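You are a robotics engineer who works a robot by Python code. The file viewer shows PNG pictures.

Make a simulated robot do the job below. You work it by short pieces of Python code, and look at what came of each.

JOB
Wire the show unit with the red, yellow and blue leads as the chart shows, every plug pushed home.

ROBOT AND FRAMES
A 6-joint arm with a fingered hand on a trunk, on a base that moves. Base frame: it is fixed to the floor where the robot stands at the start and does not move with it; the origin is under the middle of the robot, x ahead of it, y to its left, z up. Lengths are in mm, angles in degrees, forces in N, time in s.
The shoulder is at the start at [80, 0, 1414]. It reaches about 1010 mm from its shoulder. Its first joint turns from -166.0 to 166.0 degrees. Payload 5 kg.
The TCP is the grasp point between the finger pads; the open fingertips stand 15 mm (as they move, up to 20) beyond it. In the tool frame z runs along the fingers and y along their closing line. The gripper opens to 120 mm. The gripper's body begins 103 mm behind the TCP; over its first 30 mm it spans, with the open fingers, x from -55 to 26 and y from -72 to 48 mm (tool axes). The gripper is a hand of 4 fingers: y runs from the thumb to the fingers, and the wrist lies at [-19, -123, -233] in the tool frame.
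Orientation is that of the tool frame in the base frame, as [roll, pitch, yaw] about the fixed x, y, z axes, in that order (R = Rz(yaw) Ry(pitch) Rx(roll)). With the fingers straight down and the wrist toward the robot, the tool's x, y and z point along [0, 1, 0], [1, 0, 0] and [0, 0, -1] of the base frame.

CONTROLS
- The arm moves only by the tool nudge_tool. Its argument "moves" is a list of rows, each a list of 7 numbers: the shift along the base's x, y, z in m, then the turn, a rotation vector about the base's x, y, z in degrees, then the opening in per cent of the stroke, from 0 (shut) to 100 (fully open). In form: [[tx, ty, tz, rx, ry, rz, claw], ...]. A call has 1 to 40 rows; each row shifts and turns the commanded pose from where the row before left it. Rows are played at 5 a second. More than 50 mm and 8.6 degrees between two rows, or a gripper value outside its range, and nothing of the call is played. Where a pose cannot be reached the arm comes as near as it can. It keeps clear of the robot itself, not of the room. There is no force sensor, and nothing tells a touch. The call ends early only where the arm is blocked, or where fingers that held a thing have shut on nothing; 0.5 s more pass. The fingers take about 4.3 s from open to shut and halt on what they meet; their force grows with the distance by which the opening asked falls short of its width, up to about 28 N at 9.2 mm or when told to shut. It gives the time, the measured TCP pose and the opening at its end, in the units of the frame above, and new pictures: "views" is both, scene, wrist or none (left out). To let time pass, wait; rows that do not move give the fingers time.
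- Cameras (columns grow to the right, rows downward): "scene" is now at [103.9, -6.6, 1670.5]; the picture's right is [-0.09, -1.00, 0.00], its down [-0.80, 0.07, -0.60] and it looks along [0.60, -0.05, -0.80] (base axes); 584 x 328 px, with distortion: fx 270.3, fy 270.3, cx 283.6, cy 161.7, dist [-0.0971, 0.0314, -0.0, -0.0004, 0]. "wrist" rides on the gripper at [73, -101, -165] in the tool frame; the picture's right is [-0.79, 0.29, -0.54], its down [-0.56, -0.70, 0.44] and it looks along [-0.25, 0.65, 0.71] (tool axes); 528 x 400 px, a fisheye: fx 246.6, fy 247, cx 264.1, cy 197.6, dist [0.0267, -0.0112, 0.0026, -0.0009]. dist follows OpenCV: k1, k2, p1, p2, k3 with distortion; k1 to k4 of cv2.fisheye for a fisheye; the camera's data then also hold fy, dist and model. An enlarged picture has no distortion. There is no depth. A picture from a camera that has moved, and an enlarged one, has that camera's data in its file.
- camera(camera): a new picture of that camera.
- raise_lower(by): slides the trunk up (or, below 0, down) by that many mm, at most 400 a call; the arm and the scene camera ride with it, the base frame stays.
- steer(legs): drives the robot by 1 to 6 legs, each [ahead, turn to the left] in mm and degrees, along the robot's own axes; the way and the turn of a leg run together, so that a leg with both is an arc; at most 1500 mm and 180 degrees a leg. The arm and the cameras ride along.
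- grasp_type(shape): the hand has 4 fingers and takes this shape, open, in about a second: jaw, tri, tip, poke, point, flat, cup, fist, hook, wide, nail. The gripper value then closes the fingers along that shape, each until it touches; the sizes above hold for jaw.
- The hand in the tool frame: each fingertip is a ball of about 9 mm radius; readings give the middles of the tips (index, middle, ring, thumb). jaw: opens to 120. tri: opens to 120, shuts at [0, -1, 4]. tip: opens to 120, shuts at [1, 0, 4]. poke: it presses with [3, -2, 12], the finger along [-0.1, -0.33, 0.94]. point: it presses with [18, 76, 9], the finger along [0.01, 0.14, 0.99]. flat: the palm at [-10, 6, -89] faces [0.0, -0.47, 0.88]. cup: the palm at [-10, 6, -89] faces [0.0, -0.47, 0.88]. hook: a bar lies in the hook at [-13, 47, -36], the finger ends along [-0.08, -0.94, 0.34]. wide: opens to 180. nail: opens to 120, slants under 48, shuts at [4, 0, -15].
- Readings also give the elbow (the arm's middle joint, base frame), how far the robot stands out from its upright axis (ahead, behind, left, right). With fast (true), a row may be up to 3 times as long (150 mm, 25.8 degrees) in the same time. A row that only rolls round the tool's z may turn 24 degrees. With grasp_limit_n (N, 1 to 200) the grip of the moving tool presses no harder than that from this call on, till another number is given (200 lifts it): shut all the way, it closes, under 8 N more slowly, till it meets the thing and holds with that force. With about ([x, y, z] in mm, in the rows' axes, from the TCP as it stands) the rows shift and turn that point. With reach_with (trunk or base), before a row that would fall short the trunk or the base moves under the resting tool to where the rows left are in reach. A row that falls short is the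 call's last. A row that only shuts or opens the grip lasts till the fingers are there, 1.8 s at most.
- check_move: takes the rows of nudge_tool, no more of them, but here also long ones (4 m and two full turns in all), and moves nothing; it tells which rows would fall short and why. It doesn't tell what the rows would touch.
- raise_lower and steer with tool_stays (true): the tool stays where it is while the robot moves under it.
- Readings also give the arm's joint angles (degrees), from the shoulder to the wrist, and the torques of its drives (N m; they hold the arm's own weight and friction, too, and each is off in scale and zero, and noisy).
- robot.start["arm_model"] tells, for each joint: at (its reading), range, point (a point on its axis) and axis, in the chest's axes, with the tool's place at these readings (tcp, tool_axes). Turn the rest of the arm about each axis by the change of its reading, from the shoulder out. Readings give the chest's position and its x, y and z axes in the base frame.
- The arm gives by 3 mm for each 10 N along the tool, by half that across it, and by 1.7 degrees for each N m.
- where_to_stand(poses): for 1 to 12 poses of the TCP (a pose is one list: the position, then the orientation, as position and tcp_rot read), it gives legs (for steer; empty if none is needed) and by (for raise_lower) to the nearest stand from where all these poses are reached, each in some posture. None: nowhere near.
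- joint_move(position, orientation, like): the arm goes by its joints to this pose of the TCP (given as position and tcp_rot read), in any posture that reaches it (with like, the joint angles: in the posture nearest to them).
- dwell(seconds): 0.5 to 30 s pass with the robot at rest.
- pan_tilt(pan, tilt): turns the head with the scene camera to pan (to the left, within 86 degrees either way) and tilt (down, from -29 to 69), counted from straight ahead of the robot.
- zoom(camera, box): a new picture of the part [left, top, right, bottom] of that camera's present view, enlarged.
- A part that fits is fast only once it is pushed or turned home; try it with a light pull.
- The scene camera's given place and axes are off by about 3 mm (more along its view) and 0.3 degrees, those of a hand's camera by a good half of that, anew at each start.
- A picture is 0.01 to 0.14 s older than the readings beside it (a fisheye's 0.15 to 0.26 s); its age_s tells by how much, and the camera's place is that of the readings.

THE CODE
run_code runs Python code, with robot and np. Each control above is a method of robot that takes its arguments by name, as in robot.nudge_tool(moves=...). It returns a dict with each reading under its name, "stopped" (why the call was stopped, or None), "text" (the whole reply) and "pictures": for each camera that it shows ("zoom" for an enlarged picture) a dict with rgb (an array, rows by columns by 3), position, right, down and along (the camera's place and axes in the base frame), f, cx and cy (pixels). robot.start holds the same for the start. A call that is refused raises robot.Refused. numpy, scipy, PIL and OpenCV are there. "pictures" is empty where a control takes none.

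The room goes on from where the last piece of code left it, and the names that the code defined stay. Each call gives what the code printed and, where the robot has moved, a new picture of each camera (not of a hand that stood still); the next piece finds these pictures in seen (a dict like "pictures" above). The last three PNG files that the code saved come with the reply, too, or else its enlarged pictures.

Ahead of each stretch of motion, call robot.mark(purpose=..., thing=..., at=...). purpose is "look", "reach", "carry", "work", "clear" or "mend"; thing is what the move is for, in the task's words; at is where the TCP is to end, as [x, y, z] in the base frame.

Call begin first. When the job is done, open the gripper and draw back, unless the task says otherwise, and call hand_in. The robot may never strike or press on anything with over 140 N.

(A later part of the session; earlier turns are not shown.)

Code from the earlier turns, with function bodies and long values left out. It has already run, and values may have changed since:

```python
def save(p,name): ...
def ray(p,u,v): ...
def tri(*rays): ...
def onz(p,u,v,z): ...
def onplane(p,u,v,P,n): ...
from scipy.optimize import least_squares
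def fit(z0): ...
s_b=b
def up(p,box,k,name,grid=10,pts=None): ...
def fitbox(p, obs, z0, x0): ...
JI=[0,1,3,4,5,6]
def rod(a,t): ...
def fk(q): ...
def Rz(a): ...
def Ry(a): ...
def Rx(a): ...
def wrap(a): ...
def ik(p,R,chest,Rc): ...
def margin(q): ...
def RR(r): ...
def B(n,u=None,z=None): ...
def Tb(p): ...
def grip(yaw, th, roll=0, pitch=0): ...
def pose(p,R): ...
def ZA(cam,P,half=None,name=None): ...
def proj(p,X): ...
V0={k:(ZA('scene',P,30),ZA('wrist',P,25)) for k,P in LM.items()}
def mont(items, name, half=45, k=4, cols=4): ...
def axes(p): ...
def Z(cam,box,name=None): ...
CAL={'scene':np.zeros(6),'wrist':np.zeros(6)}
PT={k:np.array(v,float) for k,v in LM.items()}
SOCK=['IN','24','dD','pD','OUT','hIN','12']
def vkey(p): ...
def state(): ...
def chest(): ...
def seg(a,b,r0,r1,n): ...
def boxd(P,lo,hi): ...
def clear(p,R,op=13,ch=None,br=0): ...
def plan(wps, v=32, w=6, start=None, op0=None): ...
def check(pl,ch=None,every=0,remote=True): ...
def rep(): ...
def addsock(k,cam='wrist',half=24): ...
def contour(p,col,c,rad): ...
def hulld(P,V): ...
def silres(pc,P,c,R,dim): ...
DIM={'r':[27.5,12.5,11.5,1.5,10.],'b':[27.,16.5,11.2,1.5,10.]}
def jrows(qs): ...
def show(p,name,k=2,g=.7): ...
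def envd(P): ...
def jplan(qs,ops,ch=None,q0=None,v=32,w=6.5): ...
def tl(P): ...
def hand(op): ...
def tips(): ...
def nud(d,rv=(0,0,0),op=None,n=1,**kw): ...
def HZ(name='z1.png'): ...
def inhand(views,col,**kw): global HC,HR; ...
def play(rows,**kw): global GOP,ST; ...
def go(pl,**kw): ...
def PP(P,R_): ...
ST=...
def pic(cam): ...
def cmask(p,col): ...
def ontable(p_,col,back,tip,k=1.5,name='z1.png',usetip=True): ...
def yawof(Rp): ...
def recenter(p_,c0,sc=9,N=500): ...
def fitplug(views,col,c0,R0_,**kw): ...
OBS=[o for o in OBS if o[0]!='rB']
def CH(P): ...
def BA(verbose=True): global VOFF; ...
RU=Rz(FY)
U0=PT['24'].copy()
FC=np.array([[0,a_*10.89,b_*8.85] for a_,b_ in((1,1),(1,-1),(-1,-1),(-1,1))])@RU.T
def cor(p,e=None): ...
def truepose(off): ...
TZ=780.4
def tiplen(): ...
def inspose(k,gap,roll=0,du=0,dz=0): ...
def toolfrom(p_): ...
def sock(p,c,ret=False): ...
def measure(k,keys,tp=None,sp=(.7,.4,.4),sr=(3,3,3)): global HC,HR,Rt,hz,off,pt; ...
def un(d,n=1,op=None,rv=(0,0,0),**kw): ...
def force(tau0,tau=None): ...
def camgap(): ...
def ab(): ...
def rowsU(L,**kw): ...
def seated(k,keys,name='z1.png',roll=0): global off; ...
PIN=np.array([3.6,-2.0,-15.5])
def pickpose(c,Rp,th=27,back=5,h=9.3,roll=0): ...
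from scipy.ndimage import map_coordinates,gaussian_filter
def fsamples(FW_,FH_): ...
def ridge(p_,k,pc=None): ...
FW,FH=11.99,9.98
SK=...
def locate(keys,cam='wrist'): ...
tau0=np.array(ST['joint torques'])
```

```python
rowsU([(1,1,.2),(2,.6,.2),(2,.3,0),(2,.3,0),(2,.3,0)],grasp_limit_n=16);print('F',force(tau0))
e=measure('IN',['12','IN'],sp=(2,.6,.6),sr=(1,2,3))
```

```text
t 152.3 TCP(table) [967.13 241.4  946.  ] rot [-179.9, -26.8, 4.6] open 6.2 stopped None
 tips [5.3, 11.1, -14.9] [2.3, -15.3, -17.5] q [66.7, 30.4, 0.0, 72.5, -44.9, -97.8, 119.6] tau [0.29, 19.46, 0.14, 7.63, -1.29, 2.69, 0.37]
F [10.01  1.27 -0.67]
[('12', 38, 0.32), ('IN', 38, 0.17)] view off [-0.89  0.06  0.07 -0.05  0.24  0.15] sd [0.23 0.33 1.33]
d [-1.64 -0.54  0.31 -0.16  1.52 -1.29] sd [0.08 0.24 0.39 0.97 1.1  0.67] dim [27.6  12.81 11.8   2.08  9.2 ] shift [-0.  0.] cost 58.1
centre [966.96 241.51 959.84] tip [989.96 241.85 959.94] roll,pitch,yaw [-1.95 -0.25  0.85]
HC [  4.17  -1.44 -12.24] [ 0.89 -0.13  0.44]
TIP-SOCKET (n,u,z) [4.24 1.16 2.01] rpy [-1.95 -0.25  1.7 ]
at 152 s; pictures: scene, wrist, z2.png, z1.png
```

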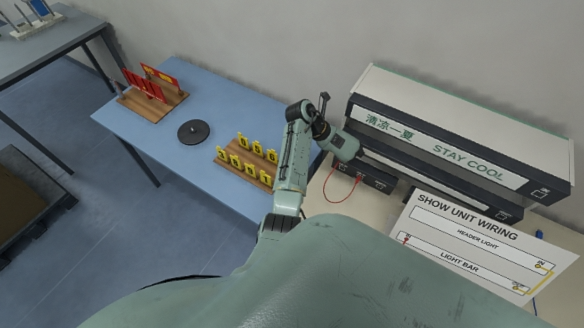

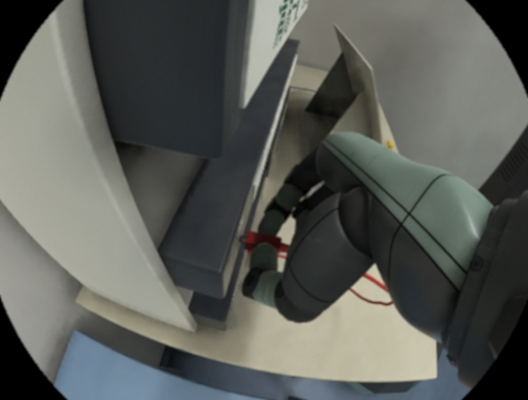

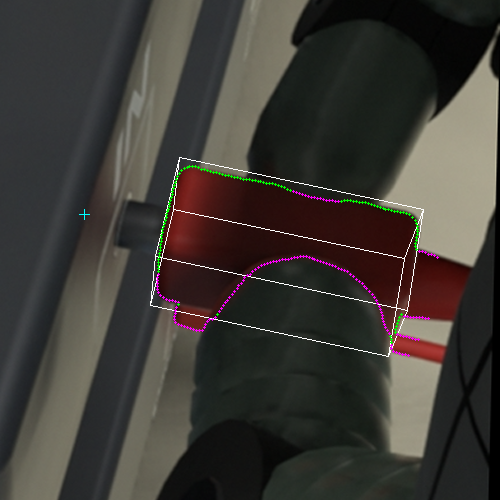

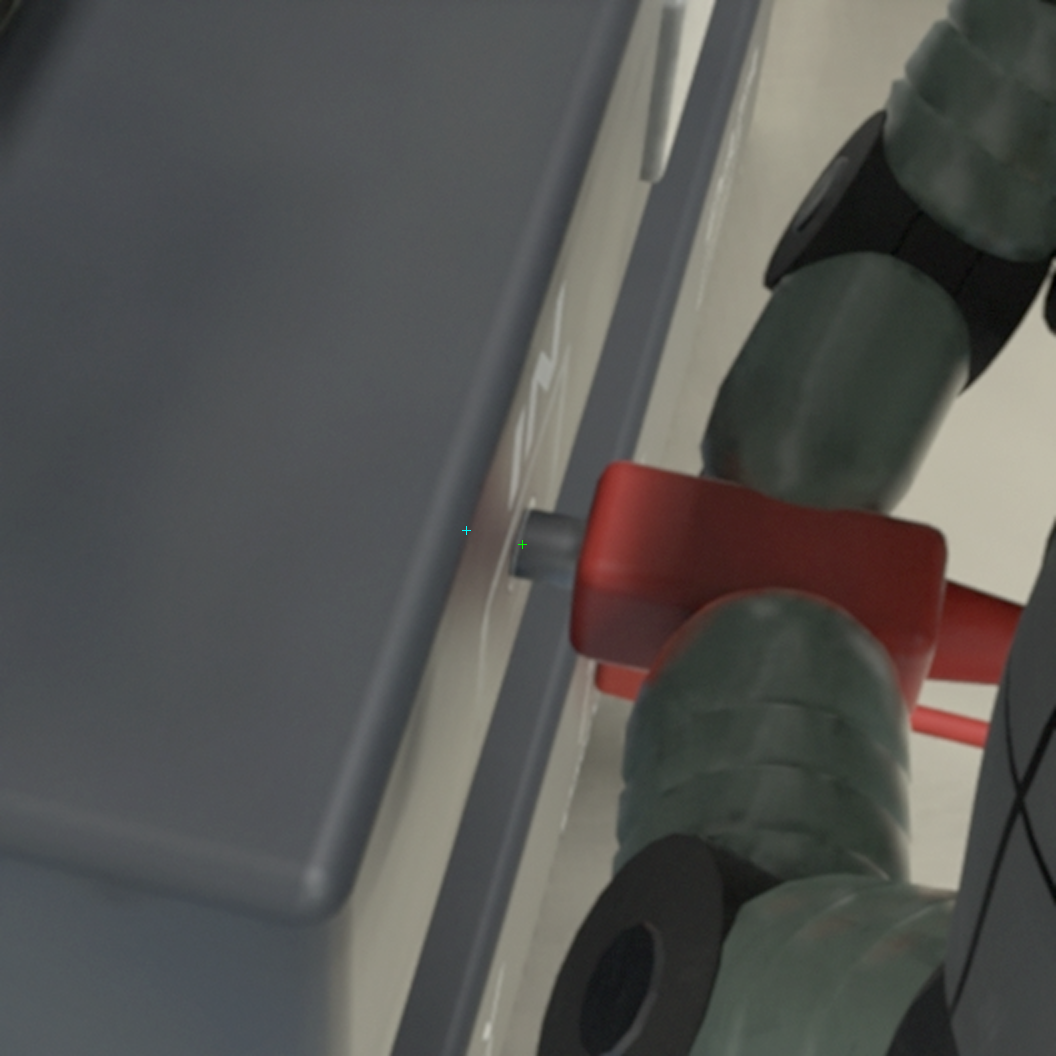

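```python
rowsU([(2,.2,0),(2,.2,0),(2,0,0),(2,0,0)],grasp_limit_n=17);print('F',force(tau0))
e=measure('IN',['12','IN'],sp=(2,.6,.6),sr=(1,2,3))
```

```text
t 153.5 TCP(table) [975.68 241.37 946.4 ] rot [-179.9, -26.8, 4.6] open 6.1 stopped None
 tips [5.3, 11.1, -14.9] [2.3, -15.3, -17.5] q [66.9, 31.6, 0.0, 70.3, -44.8, -96.8, 120.2] tau [-0.01, 20.04, 0.57, 7.84, -1.33, 2.83, 0.44]
F [10.34  1.69 -0.17]
[('IN', 19, 0.17)] view off [-2.14 -2.66  0.3   0.62 -0.48 -0.31] sd [0.64 1.01 1.45]
d [-5.87 -0.23 -0.36 -1.28 -1.08 -1.44] sd [0.08 0.3  0.5  0.95 1.01 0.61] dim [27.6  12.81 11.8   2.08  9.2 ] shift [-0. -0.] cost 56.4
centre [973.3  237.83 959.6 ] tip [996.29 237.96 960.31] roll,pitch,yaw [-3.81 -1.77  0.31]
HC [ -1.16  -0.43 -14.51] [ 0.9  -0.11  0.43]
TIP-SOCKET (n,u,z) [10.63 -2.64  2.38] rpy [-3.81 -1.77  1.17]
at 154 s; pictures: scene, wrist, z2.png, z1.png
```

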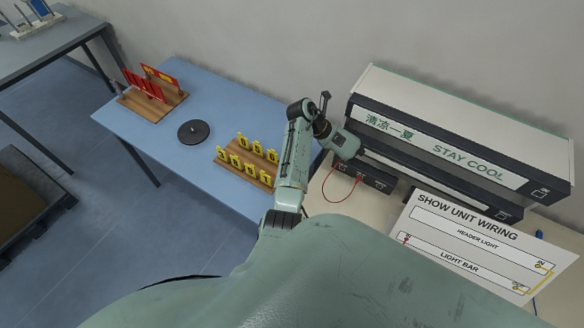

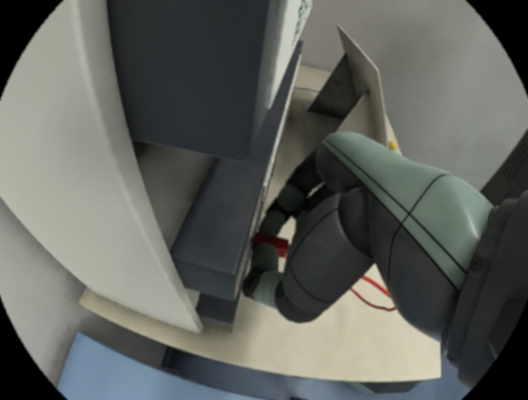

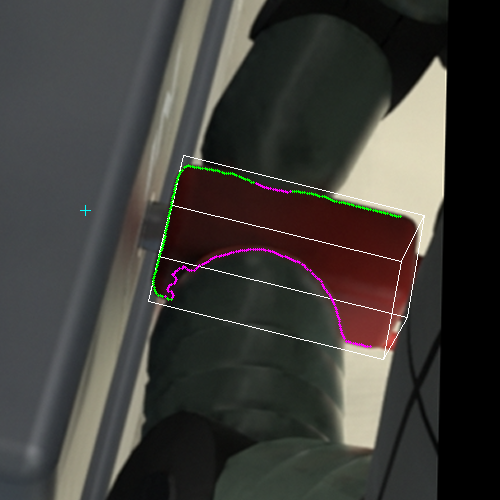

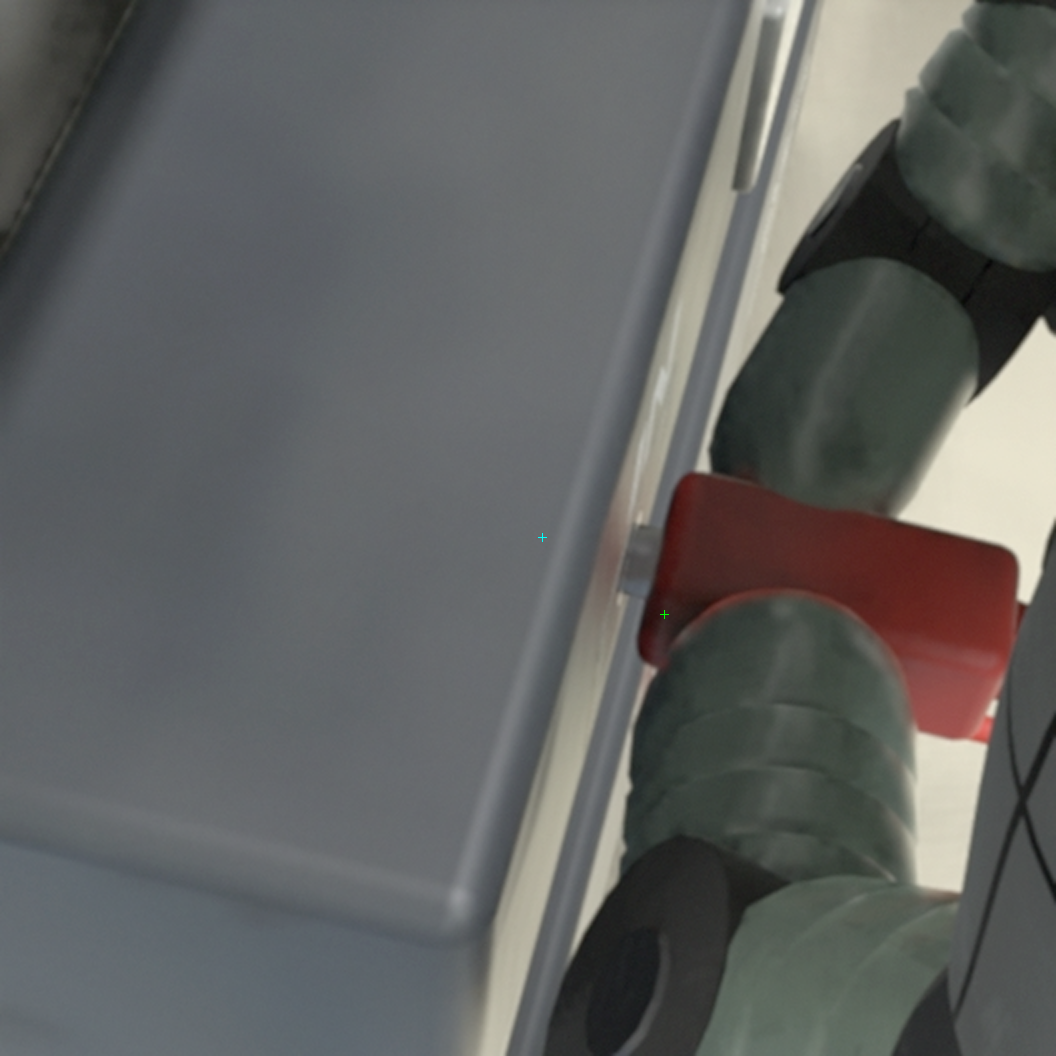

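```python
robot.mark(purpose='mend',thing='red plug into the light bar IN',at=(state()[0]-RU[:,0]*10).tolist())
rowsU([(-2,-.3,0),(-2,-.3,0),(0,0,0)],grasp_limit_n=4);print('F',force(tau0))
z=Z('wrist',[205,190,305,290]);show(z,'z1.png',2)
```

```text
t 154.6 TCP(table) [973.42 241.8  944.8 ] rot [-179.7, -27.0, 4.6] open 6.2 stopped None
 tips [5.3, 11.1, -14.9] [4.5, -15.4, -16.8] q [66.8, 31.2, 0.0, 71.2, -44.8, -97.1, 119.9] tau [0.27, 17.43, 0.37, 6.82, -1.17, 0.62, 0.16]
F [0.78 0.68 0.91]
at 155 s; pictures: scene, wrist, z1.png
```

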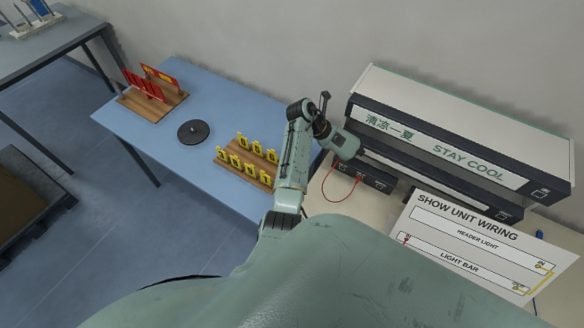

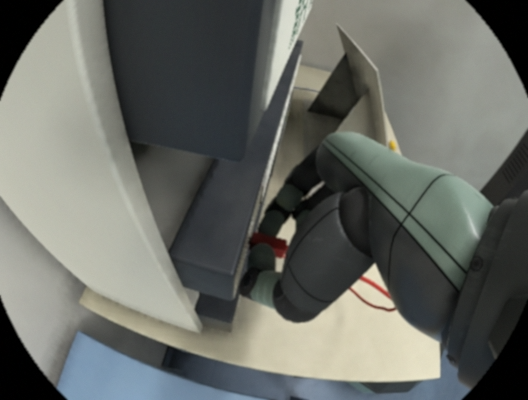

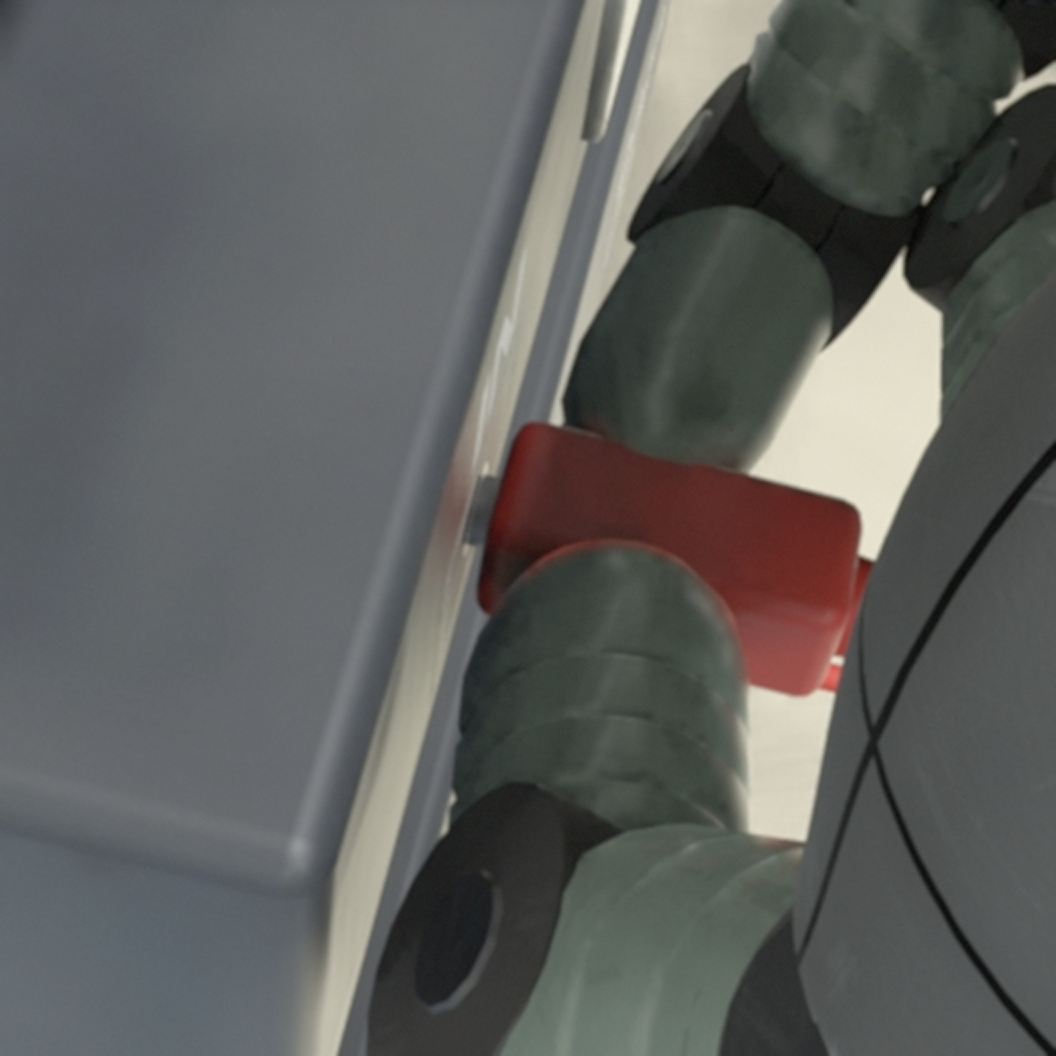

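```python
rowsU([(0,0,0,15),(-5,0,-1.2,15),(-5,0,-1.2,15),(0,0,0,0),(0,0,0,0)],grasp_limit_n=24);print('F',force(tau0))
z=Z('wrist',[205,190,305,290]);show(z,'z1.png',2)
```

```text
t 158.1 TCP(table) [964.35 240.72 944.  ] rot [-179.8, -26.8, 4.5] open 5.4 stopped None
 tips [6.8, 9.9, -14.7] [2.7, -15.2, -16.5] q [66.5, 29.7, 0.0, 73.2, -44.9, -97.8, 119.8] tau [-0.27, 17.16, 0.13, 7.26, -1.08, 0.98, 0.21]
F [1.99 1.41 0.66]
at 158 s; pictures: scene, wrist, z1.png
```

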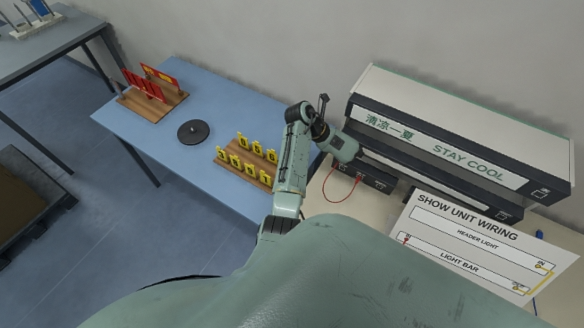

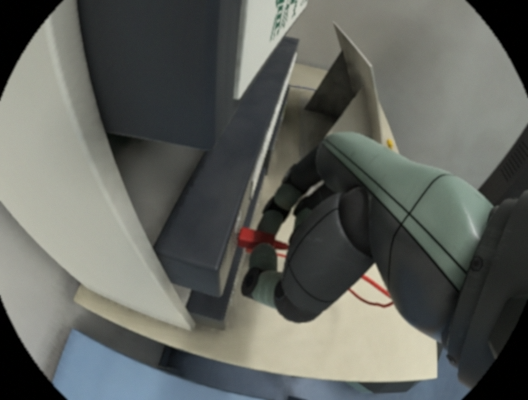

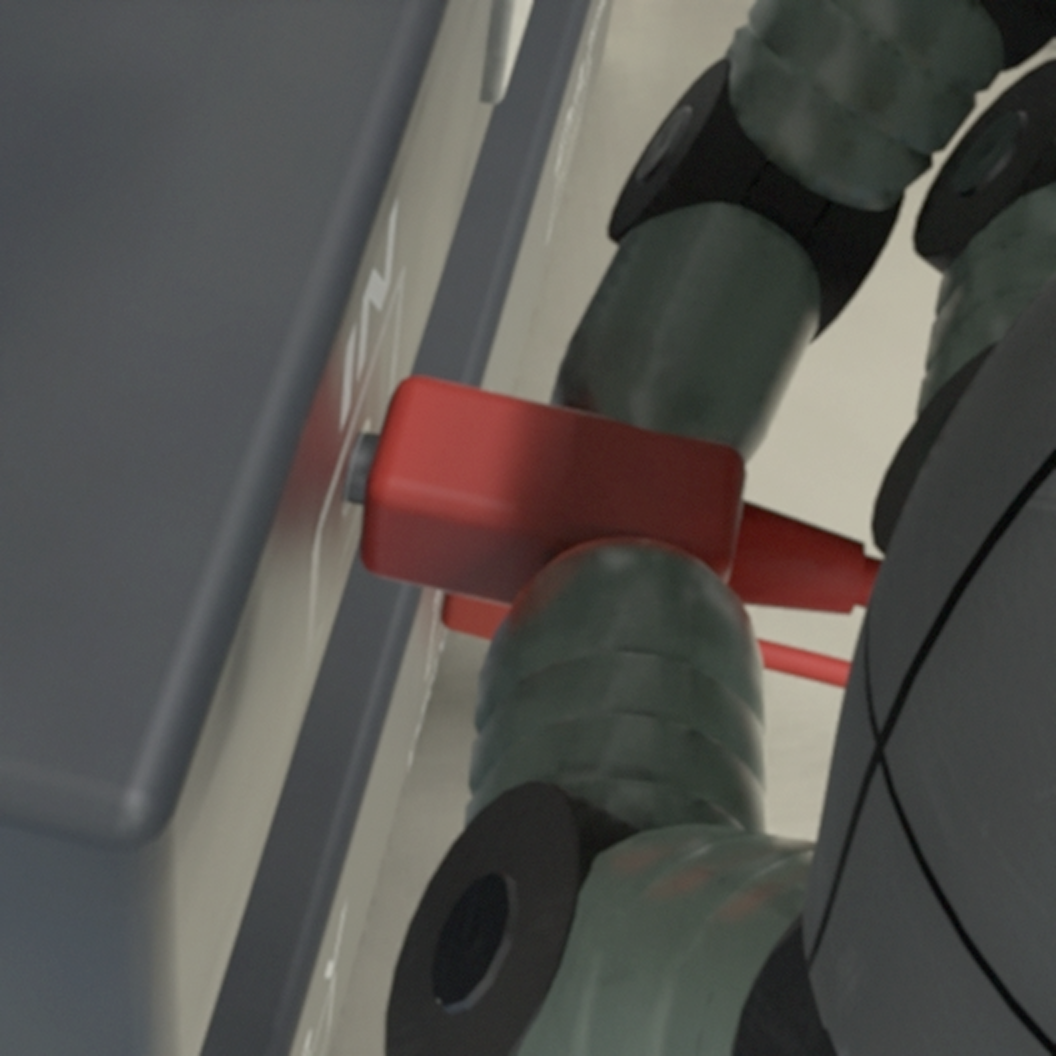

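```python
robot.mark(purpose='work',thing='red plug into the light bar IN',at=(state()[0]+RU[:,0]*3).tolist())
rowsU([(3,0,0),(3,0,0),(2,0,0),(1.5,0,0),(0,0,0)]);print('F',force(tau0))
z=Z('wrist',[205,190,305,290]);show(z,'z1.png',2)
```

```text
t 159.3 TCP(table) [969.45 239.72 943.6 ] rot [-179.7, -26.9, 4.4] open 5.8 stopped None
 tips [6.6, 10.6, -13.6] [0.4, -14.1, -17.7] q [66.8, 30.7, 0.0, 71.3, -44.8, -97.1, 120.3] tau [1.08, 21.81, 0.61, 8.89, -1.66, 4.32, 0.56]
F [17.49  0.95 -1.06]
at 159 s; pictures: scene, wrist, z1.png
```

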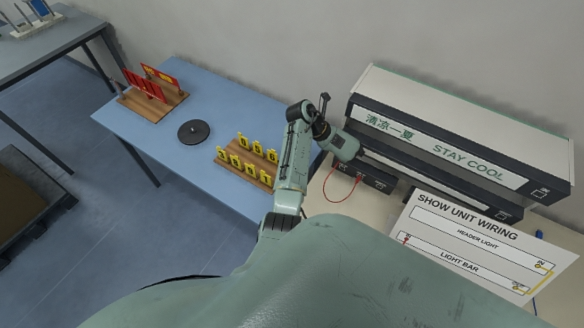

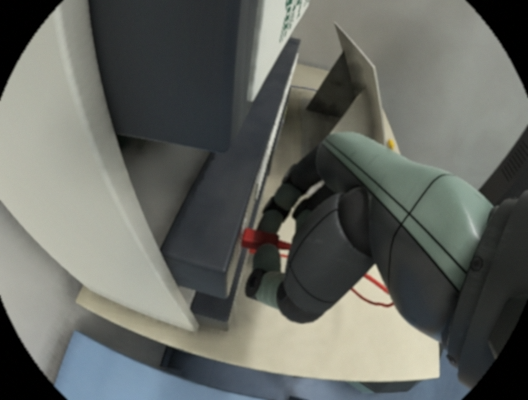

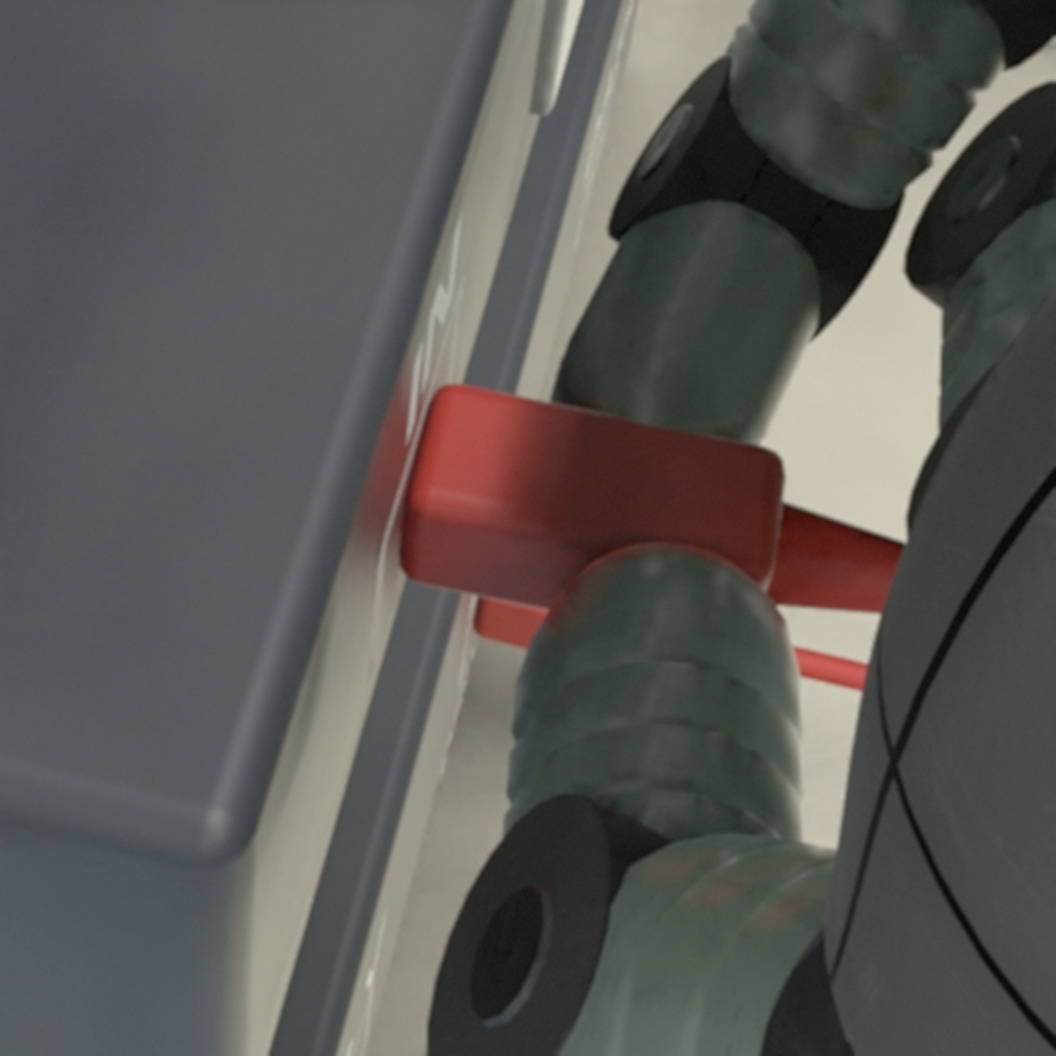

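```python
rowsU([(-4,0,0),(-4,0,0),(-2,0,0)]);print('F',force(tau0))
z=Z('wrist',[205,190,305,290]);show(z,'z1.png',2)
```

```text
t 160.2 TCP(table) [966.58 240.69 943.9 ] rot [-179.7, -26.9, 4.5] open 4.9 stopped None
 tips [7.8, 9.8, -14.2] [1.0, -15.0, -16.6] q [66.6, 29.9, 0.0, 73.0, -44.9, -97.6, 119.7] tau [0.75, 16.34, 0.95, 6.92, -1.47, -0.54, 0.11]
F [-4.35 -0.59  2.88]
at 160 s; pictures: scene, wrist, z1.png
```

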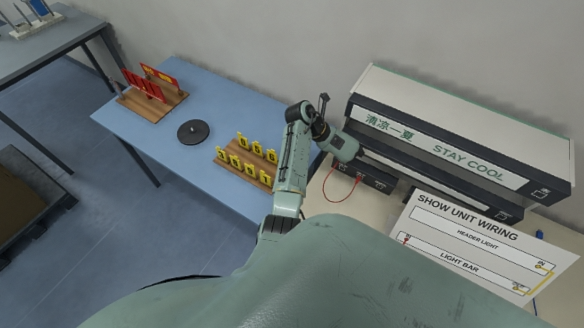

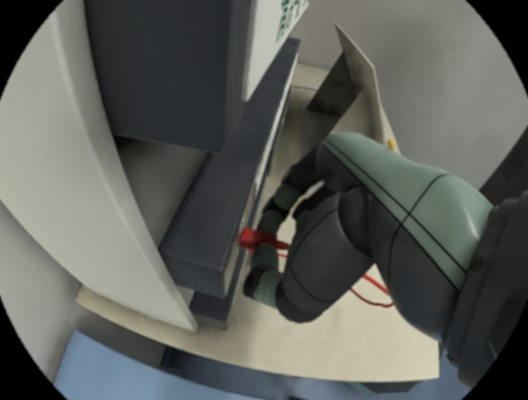

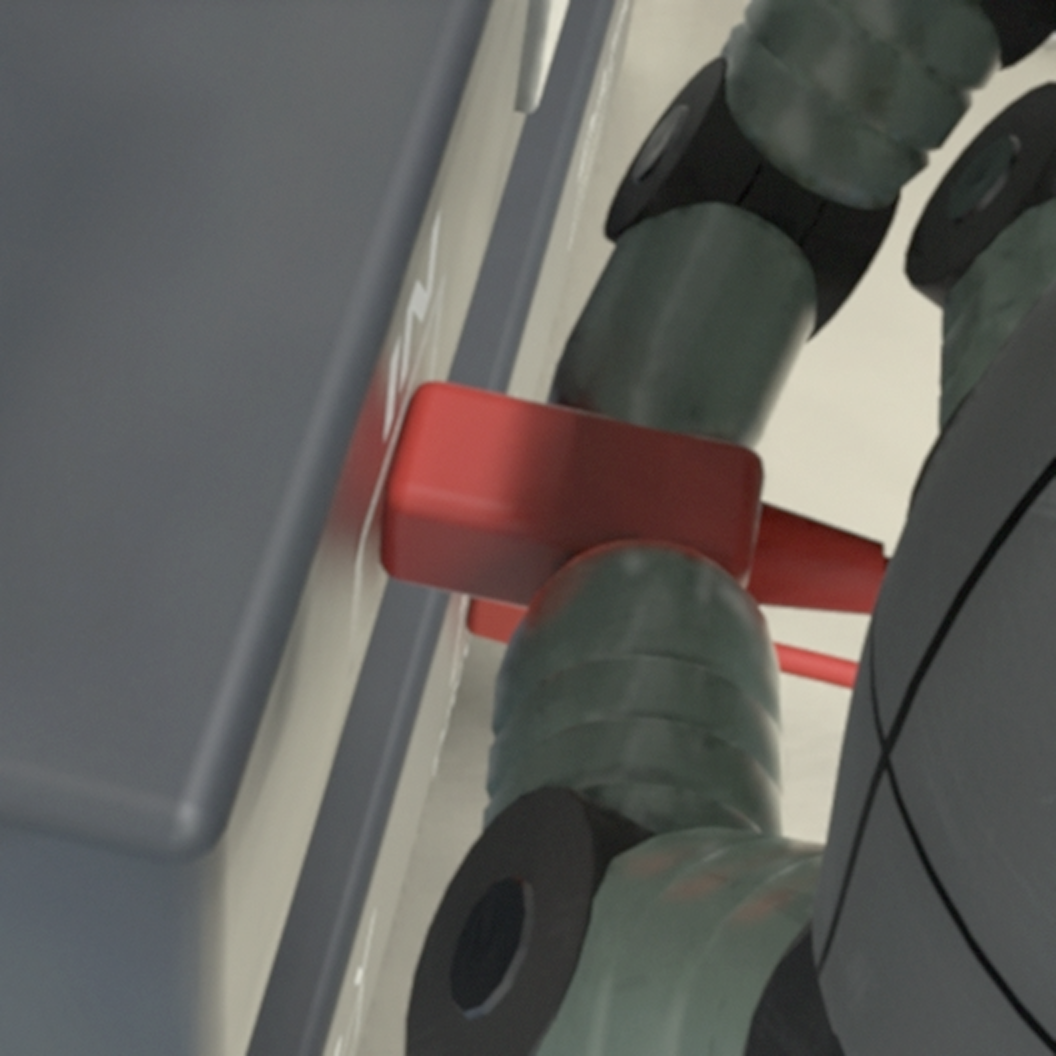

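```python
CS=np.zeros(3);CY=0.
def chartframe():
    o=PT['cBL'];ex=PT['cBR']-o;ex[2]=0;ex=ex/np.linalg.norm(ex);fb=np.cross([0,0,1],ex);m=o+ex*210+fb*90
    return m+Rz(CY)@(o-m)+CS,Rz(CY)@np.array([ex,fb,[0,0,1]]).T
def slab(C,a,b,x0,x1,t):
    a=np.array(a,float);d=np.array(b)-a;L=np.linalg.norm(d);d/=L;w=C[:,1:]-a
    return boxd(np.c_[C[:,0],w@d,w@[d[1],-d[0]]],(x0,0,t[0]),(x1,L,t[1]))
def envd(P):
    o,M=chartframe();C=(P-o)@M;U=(P-SK['IN'])@RU;T=Tb(P)
    ch=np.minimum(np.minimum(slab(C,(0,0),(150.3,260.5),0,421,(0,3.5)),slab(C,(176,0),(116,198),80,340,(-2,3))),boxd(C,(-6,-2,-4),(427,190,0)))
    return {'chart':ch,'unit':boxd(U,(0,-552,-200),(240,42,185)),'table':boxd(T,(620,-780,690),(1200,335,TZ)),'blue':boxd(T,(620,400,690),(1200,1500,860)),'wall':T[:,1]+805+.02*(T[:,0]-0)}
ch0=chest()
def CHS(u,z=None,n=None):
    c=ch0[0]+(u-Tb(ch0[0])[1])*ch0[1][:,0]
    if z: c[2]=z
    return c,ch0[1]
def hpose(k,gap,th,roll,yaw=-5,back=18.5,tl=9.5):
    R_=RU@Rx(roll)@Rz(yaw)@Ry(-th)@np.diag([1,-1,-1.]);return SK[k]+RU@(Rx(roll)@np.array([-gap-tl-back,0,3]))-R_@PIN,R_
for th in (8,12,16,20):
    for ro in (45,60,75,90,105,120):
        q,c=clear(*hpose('OUT',4,th,ro),13,CHS(-440));q2,c2=clear(*hpose('OUT',-12,th,ro),13,CHS(-440))
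        print(th,ro,None if q2 is None else q2[JI].round(),c['chart'],c2['unit'],c2['table'])
for s_ in ((0,0),(0,-42),(-20,-38),(-42,0)):
    CS=B(*s_,0);print(s_,[clear(*hpose('pD',g,27,0,tl=11))[1]['chart'] for g in (4,-10)])
CS=np.zeros(3)
```

```text
8 45 [  87.   35.   73.    7. -104.  105.] (-19.7, 'palm') (-9.5, 'cam') (146.9, 'index')
8 60 [  92.   34.   71.   23. -101.  103.] (-21.9, 'palm') (3.3, 'tips') (131.8, 'index')
8 75 [ 97.  34.  64.  38. -97.  98.] (-25.9, 'flange') (3.3, 'tips') (118.2, 'index')
8 90 [101.  36.  52.  52. -94.  91.] (-22.8, 'flange') (3.3, 'tips') (107.8, 'index')
8 105 [103.  43.  29.  66. -91.  77.] (-12.2, 'curl') (3.3, 'tips') (101.3, 'index')
8 120 None (-18.7, 'palm') (3.3, 'tips') (89.6, 'palm')
12 45 [  86.   33.   77.    7. -103.  108.] (-21.6, 'palm') (-6.5, 'cam') (146.9, 'index')
12 60 [ 92.  32.  75.  22. -99. 106.] (-24.8, 'palm') (3.3, 'tips') (131.8, 'index')
12 75 [ 97.  32.  68.  37. -96. 102.] (-33.0, 'flange') (3.3, 'tips') (118.3, 'index')
12 90 [101.  33.  58.  52. -92.  95.] (-30.7, 'flange') (3.3, 'tips') (108.0, 'index')
12 105 [103.  37.  40.  66. -90.  84.] (-17.7, 'palm') (3.3, 'tips') (101.5, 'index')
12 120 None (-22.8, 'palm') (3.3, 'tips') (90.5, 'palm')
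16 45 [  86.   31.   80.    5. -101.  110.] (-25.0, 'palm') (-4.1, 'cam') (146.9, 'index')
16 60 [ 91.  30.  78.  21. -98. 109.] (-20.4, 'palm') (3.2, 'tips') (131.9, 'index')
16 75 [ 97.  29.  72.  37. -94. 106.] (-31.4, 'flange') (3.2, 'tips') (118.4, 'index')
16 90 [101.  30.  63.  52. -90. 100.] (-35.7, 'flange') (3.2, 'tips') (108.2, 'index')
16 105 [103.  33.  48.  66. -89.  90.] (-23.1, 'palm') (3.2, 'tips') (101.7, 'index')
16 120 None (-26.4, 'palm') (3.2, 'tips') (91.6, 'palm')
20 45 [ 85.  29.  83.   4. -99. 113.] (-23.7, 'palm') (-2.6, 'cam') (146.5, 'curl')
20 60 [ 91.  28.  81.  20. -95. 112.] (-21.0, 'palm') (3.2, 'tips') (131.8, 'index')
20 75 [ 96.  27.  76.  36. -92. 109.] (-25.1, 'flange') (3.2, 'tips') (118.5, 'index')
20 90 [100.  28.  67.  51. -88. 104.] (-35.8, 'flange') (3.2, 'tips') (108.3, 'index')
20 105 [103.  30.  54.  66. -86.  96.] (-29.6, 'flange') (3.2, 'tips') (102.0, 'index')
20 120 [104.  36.  31.  81. -87.  82.] (-23.0, 'palm') (3.2, 'tips') (92.9, 'palm')
(0, 0) [(-21.2, 'palm'), (-18.4, 'palm')]
(0, -42) [(2.6, 'curl'), (2.5, 'curl')]
(-20, -38) [(0.3, 'curl'), (9.0, 'curl')]
(-42, 0) [(8.3, 'palm'), (21.7, 'palm')]
at 160 s; pictures: none, as the robot has not moved
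```

```python
robot.mark(purpose='clear',thing='red plug in the light bar IN',at=(state()[0]+B(-25,0,35)).tolist())
rowsU([(1.5,0,0,0),(0,0,0,23)])
p,R=state()
G_=grip(115,10)
pl=plan([(p+B(-12,0,28),R,23),(B(830,170,1010),grip(35,22),23),(B(660,-10,950),G_,23)],v=30,w=7)
robot.mark(purpose='reach',thing='blue lead, first plug',at=B(673,-495,790).tolist())
if go(pl):
    a=ZA('scene',B(900,210,880),45);show(a,'z1.png',2)
    ST=robot.steer(legs=[[-450,0]]);rep();print(Tb(chest()[0]),ST['robot x, y, heading'])
    b=ZA('wrist',B(673,-495,786),30);show(b,'z2.png',1.5)
```

```text
t 161.8 TCP(table) [966.39 240.22 944.1 ] rot [-179.8, -26.9, 4.5] open 28.6 stopped None
 tips [4.1, 22.8, -15.1] [2.7, -23.5, -17.4] q [66.7, 30.0, 0.0, 72.8, -44.9, -97.6, 119.7] tau [0.37, 16.19, 0.58, 6.47, -1.18, 0.3, 0.12]
26 rows; joint margin 3.8 {'chart': (79.0, 'index', 15), 'unit': (12.8, 'tips', 0), 'table': (172.9, 'tips', 25), 'blue': (146.9, 'thumb', 0), 'wall': (648.9, 'wrist', 25)}
NOT PLAYED would fall short: row 21, 22, 23, 24, 25, 26 (row 21: the arm would meet the robot's body; short by 5.0 mm and 2.0 degrees; no clear posture reaches the last pose from here; it does with the base -100.0 mm ahead and 0.0 to the left; it does with the tool turned by [-29.0, 4.0, 4.0] degrees about the base axes; with reach_with the robot looks for a place from which the rows are in reach)
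fingertips at the last pose, as now bent (base frame): [[667.0, 132.0, 966.0], [658.0, 97.0, 1003.0], [669.0, 77.0, 1009.0], [630.0, 103.0, 967.0]]
at 162 s; pictures: scene, wrist
```

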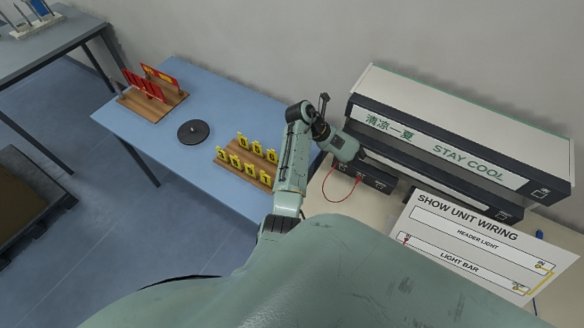

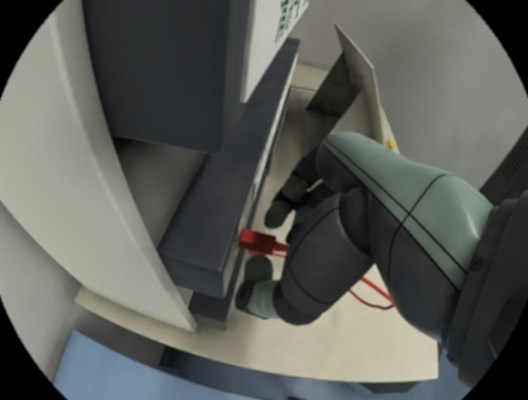

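```python
p,R=state()
for back in (450,500):
    sh=back*ch0[1][:,0]
    Gb=grip(175,28);pb=PP((678,-495,790),Gb)+sh
    pl=plan([(p+B(-12,0,28),R,23),(B(830,190,1010),grip(35,22),23),(B(700,40,930),grip(110,10),23),(pb+[0,0,35],Gb,23),(pb,Gb,23)],v=36,w=8)
    print(back,robot.check_move(moves=pl['rows'][:40].tolist())['text'],len(pl['rows']))
    for P,R_ in list(zip(pl['P'],pl['R']))[::-3][::-1]: print(Tb(P).round(),[q[JI].round() for q in ik(P,R_,*chest())[:1]])
```

```text
450 would fall short: row 24, 25, 26, 27, 28, 29, 30, 31, 32, 33, 34, 35, 36, 37 (row 24: the arm would meet the robot's body; short by 13.0 mm and 5.0 degrees; another posture of the arm reaches the last pose; with reach_with the robot looks for a place from which the rows are in reach)
fingertips at the last pose, as now bent (base frame): [[677.0, 112.0, 790.0], [713.0, 88.0, 818.0], [736.0, 87.0, 817.0], [684.0, 65.0, 791.0]] 38
[955. 240. 971.] [array([  66.,   29.,   79.,  -46., -102.,  116.])]
[910. 230. 995.] [array([  66.,   21.,   97.,  -44., -103.,  102.])]
[ 860.  208. 1007.] [array([ 71.,  10., 116., -35., -98.,  80.])]
[ 820.  183. 1010.] [array([ 79.,   2., 127., -23., -93.,  60.])]
[ 785.  152. 1001.] [array([ 89.,  -4., 132.,  -9., -87.,  38.])]
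[751. 118. 984.] [array([104.,  -7., 133.,  10., -86.,  11.])]
[722.  82. 962.] [array([116.,  -6., 129.,  25., -91., -15.])]
[704.  50. 939.] [array([124.,  -3., 122.,  34., -98., -35.])]
[696.  23. 916.] [array([ 129.,    3.,  112.,   39., -106.,  -52.])]
[689.  -6. 893.] [array([ 129.,   13.,   94.,   39., -118.,  -70.])]
[683. -30. 863.] [array([ 126.,   24.,   71.,   32., -124.,  -91.])]
[680. -42. 823.] [array([ 124.,   31.,   50.,   23., -120., -105.])]
[680. -43. 775.] [array([ 124.,   37.,   31.,   21., -108., -111.])]
500 would fall short: row 24, 25, 26, 27, 28, 29, 30, 31, 32, 33, 34, 35, 36, 37 (row 24: the arm would meet the robot's body; short by 11.0 mm and 5.0 degrees; another posture of the arm reaches the last pose; with reach_with the robot looks for a place from which the rows are in reach)
fingertips at the last pose, as now bent (base frame): [[668.0, 161.0, 790.0], [704.0, 137.0, 818.0], [728.0, 136.0, 817.0], [675.0, 115.0, 791.0]] 38
[955. 240. 971.] [array([  66.,   29.,   79.,  -46., -102.,  116.])]
[911. 230. 995.] [array([  66.,   21.,   97.,  -44., -103.,  103.])]
[ 861.  209. 1007.] [array([ 71.,  10., 116., -35., -98.,  80.])]
[ 821.  183. 1010.] [array([ 79.,   2., 127., -24., -93.,  60.])]
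[ 786.  150. 1001.] [array([ 90.,  -4., 132.,  -9., -88.,  38.])]
[753. 112. 985.] [array([104.,  -7., 133.,  10., -86.,  11.])]
[724.  75. 963.] [array([117.,  -6., 129.,  25., -91., -14.])]
[705.  48. 940.] [array([125.,  -3., 122.,  34., -98., -34.])]
[696.  33. 918.] [array([ 127.,    2.,  113.,   38., -105.,  -50.])]
[689.  21. 894.] [array([ 127.,   11.,   98.,   40., -116.,  -67.])]
[683.  12. 864.] [array([ 123.,   20.,   78.,   34., -124.,  -85.])]
[681.   7. 823.] [array([ 120.,   26.,   59.,   27., -122.,  -99.])]
[681.   7. 775.] [array([ 120.,   29.,   45.,   24., -112., -105.])]
at 162 s; pictures: scene, wrist
```

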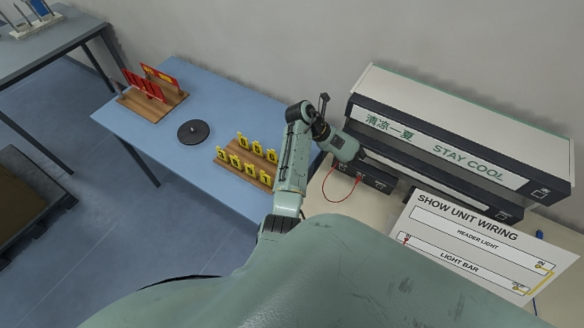

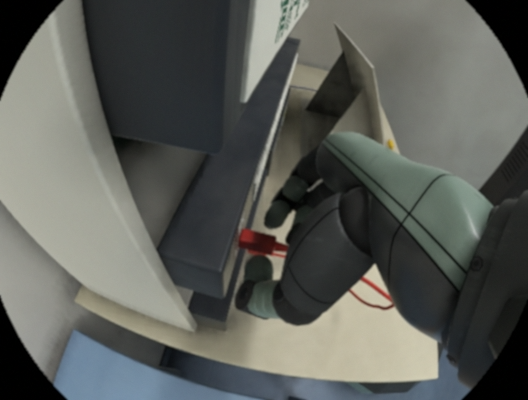

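```python
def relcheck(wps,back,up_,**kw):
    sh=back*ch0[1][:,0]-[0,0,up_]
    pl=plan([(w[0]+sh,w[1],w[2]) for w in wps],**kw)
    print(robot.check_move(moves=pl['rows'][:40].tolist())['text'].split('\n')[0],len(pl['rows']))
    for P,R_ in list(zip(pl['P'],pl['R']))[::-3][::-1]:
        q,c=clear(P-sh,R_,28,(chest()[0]-sh,chest()[1]));print(Tb(P-sh).round(),None if q is None else q[JI].round(),c['chart'],c['wall'])
back,up_=520,70;sh=back*ch0[1][:,0]-[0,0,up_]
Gb=grip(175,28);pb=PP((678,-495,790),Gb)
relcheck([(p+B(-12,0,28)-sh,R,23),(B(830,200,1000)-sh,grip(35,22),23),(B(700,110,860)-sh,grip(120,10),23),(pb+B(3,25,60),grip(160,20),23),(pb+[0,0,22],Gb,23),(pb,Gb,23)],back,up_,v=36,w=8)
```

```text
would fall short: row 34 (row 34: the arm is stretched; short by 11.0 mm and 0.0 degrees; the last pose is in reach with the trunk moved by -50.0 mm; with reach_with the robot looks for a place from which the rows are in reach) 34
[ 955. -280. 1026.] [ 66.  30.  75. -45. -99. 118.] (-6.2, 'curl') (474.2, 'index')
[ 913. -286. 1057.] [  66.   23.   92.  -45. -103.  107.] (20.2, 'tips') (464.0, 'arm')
[ 856. -305. 1068.] [ 70.  10. 114. -36. -97.  83.] (39.2, 'tips') (422.2, 'arm')
[ 812. -325. 1069.] [ 77.   1. 126. -24. -91.  61.] (64.9, 'index') (395.7, 'arm')
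[ 775. -344. 1052.] [ 86.  -5. 131.  -9. -84.  39.] (80.3, 'index') (384.4, 'arm')
[ 741. -362. 1020.] [ 98. -10. 130.   9. -80.  10.] (85.9, 'index') (356.0, 'wrist')
[ 713. -382.  980.] [108. -10. 124.  25. -83. -19.] (87.1, 'index') (301.6, 'wrist')
[ 696. -404.  940.] [116.  -7. 114.  34. -89. -43.] (84.8, 'curl') (254.3, 'wrist')
[ 687. -428.  901.] [120.  -1. 101.  38. -97. -63.] (69.4, 'curl') (207.5, 'wrist')
[ 680. -454.  857.] [ 121.    9.   80.   37. -105.  -82.] (53.2, 'curl') (164.9, 'wrist')
[ 675. -484.  817.] [ 119.   24.   49.   28. -107. -101.] (43.2, 'curl') (143.2, 'wrist')
[ 674. -493.  775.] None (27.8, 'curl') (142.6, 'wrist')
at 162 s; pictures: scene, wrist
```

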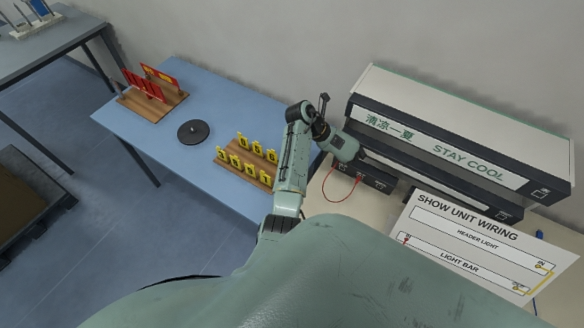

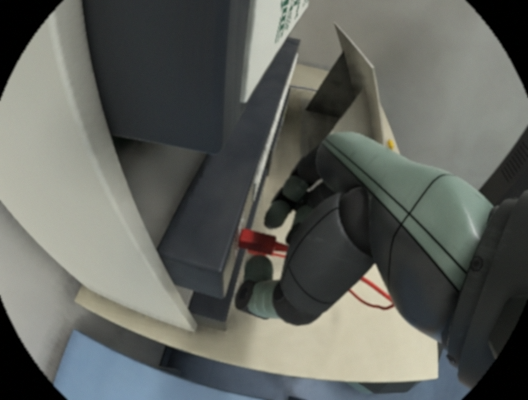

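```python
pl=plan([(p+B(-12,0,28),R,23),(B(830,200,1000),grip(35,22),23),(B(700,115,890),grip(115,10),23)],v=30,w=7)
robot.mark(purpose='reach',thing='blue lead, first plug',at=B(675,-495,775).tolist())
if go(pl):
    a=ZA('scene',B(900,210,880),45);show(a,'z1.png',2)
    ST=robot.raise_lower(by=35)
    ST=robot.steer(legs=[[-520,0]]);rep();print(Tb(chest()[0]),ST['robot x, y, heading'])
    b=ZA('wrist',B(673,-495,786),30);show(b,'z2.png',1.5)
```

```text
24 rows; joint margin 11.8 {'chart': (80.7, 'curl', 23), 'unit': (12.8, 'tips', 0), 'table': (112.9, 'tips', 23), 'blue': (147.3, 'thumb', 0), 'wall': (774.7, 'wrist', 23)}
t 167.1 TCP(table) [699.62 115.12 891.5 ] rot [179.8, -10.1, 126.1] open 27.5 stopped None
 tips [3.6, 22.7, -14.8] [2.7, -23.5, -17.4] q [115.9, -6.7, 0.0, 117.8, 34.2, -92.1, -41.2] tau [-0.48, 5.92, 0.54, 6.89, 0.93, 0.91, 0.24]
t 171.5 TCP(table) [ 692.93 -403.02  925.4 ] rot [180.0, -10.1, 126.1] open 27.5 stopped None
 tips [3.6, 22.7, -14.8] [2.7, -23.5, -17.4] q [115.9, -6.7, 0.0, 117.8, 34.1, -92.0, -41.2] tau [0.03, 5.82, 0.53, 7.37, 0.88, 0.89, 0.17]
[ 317.15 -446.42 1474.1 ] [398.6, -378.0, 100.1]
at 171 s; pictures: scene, wrist, z1.png, z2.png
```

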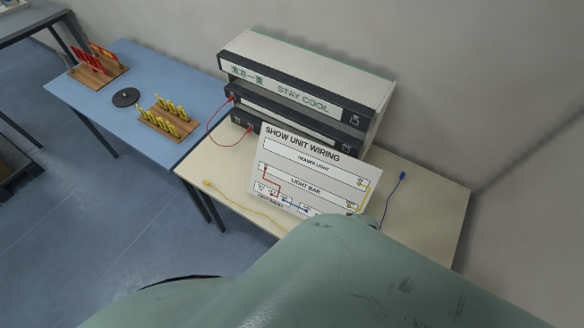

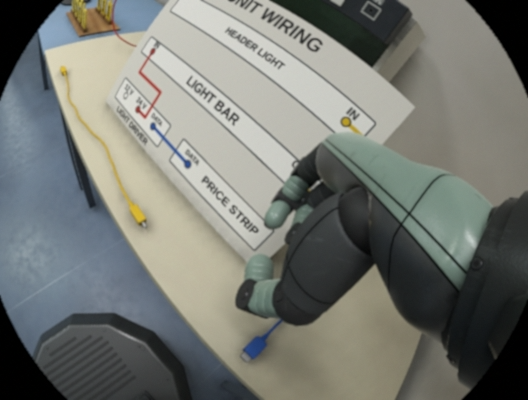

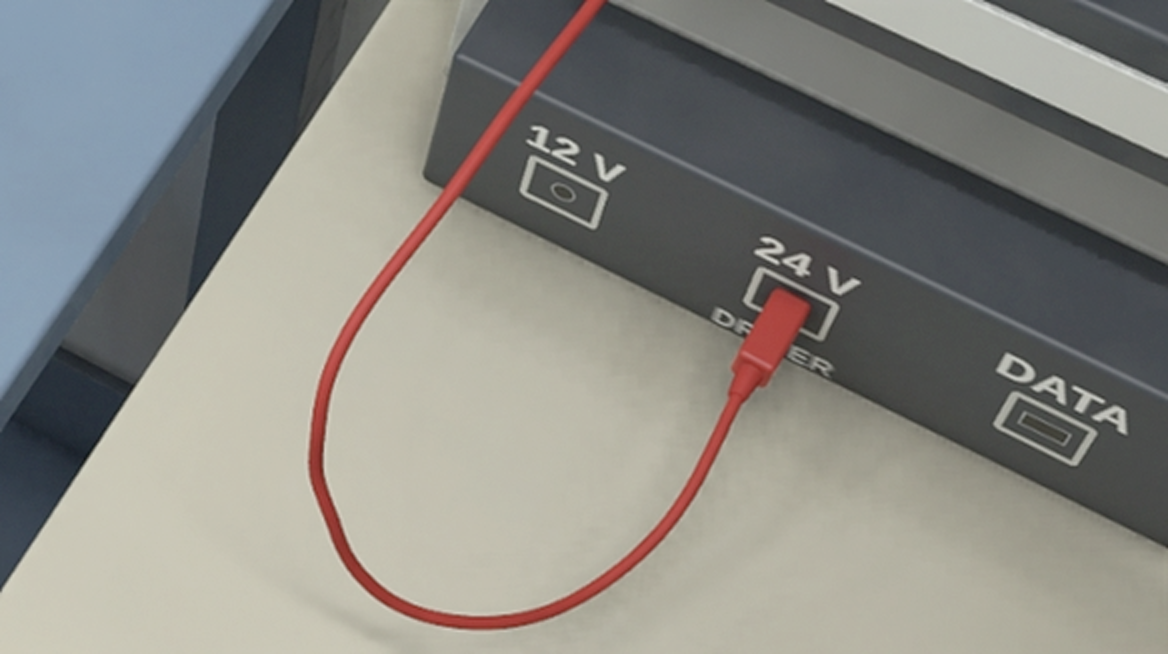

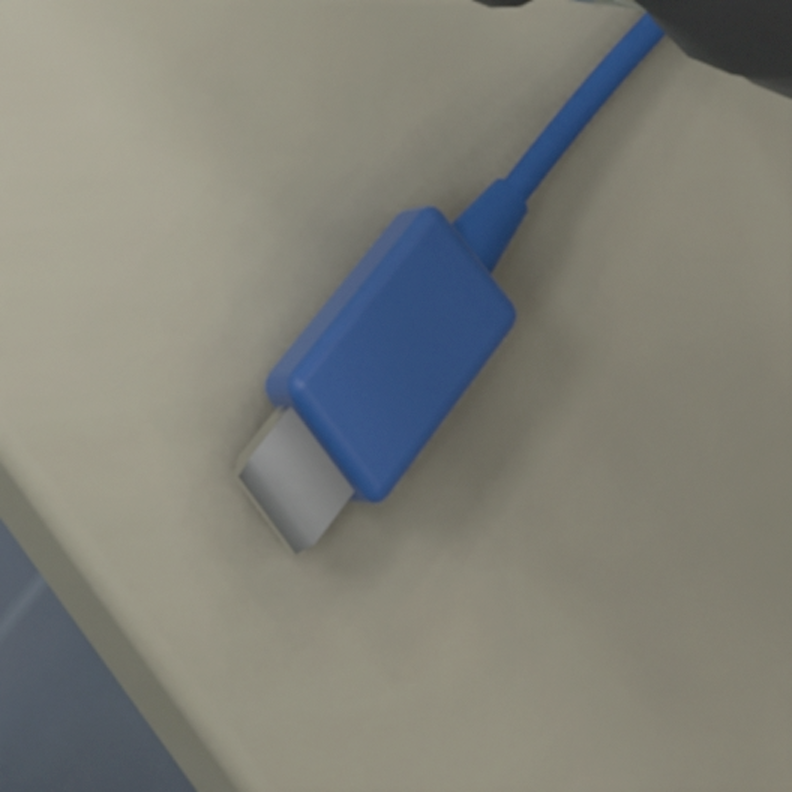

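```python
wb1=b;COL='b';DIM['b']=[27.6,17,11.8,2.,10.]
pc=cor(b);b_=onz(pc,468/1.5,258/1.5,TZ+6.2);t_=onz(pc,264/1.5,512/1.5,TZ+6.2);d=(t_-b_);d/=np.linalg.norm(d)
cB,RB,dim=fitplug([(b,(264/1.5,512/1.5)),(s_b,(306.5,281)),(V0['blue1'][0],None)],'b',b_+d*13.8,Rz(np.degrees(np.arctan2(d[1],d[0]))),sp=(3,3,.5),sr=(1,1,8),free=True)
DIM['b']=list(dim)
s2=ZA('scene',B(1115,-498,786),28);show(s2,'z2.png',2)
y2=ZA('wrist',B(665,-245,786),30);show(y2,'z3.png',1.5)
```

```text
d [-0.06 -0.27 -0.03  0.23  0.83  1.11] sd [0.16 0.14 0.47 0.64 0.48 0.21] dim [26.   17.5   8.32 -0.52 10.51] shift [ 0.    0.02 -2.45 -1.63 -1.64  0.34] cost 143.1
centre [ 673.56 -492.25  786.57] tip [ 650.05 -491.93  786.23] roll,pitch,yaw [  0.23   0.83 179.22]
at 171 s; pictures: z1.png, z2.png, z3.png
```

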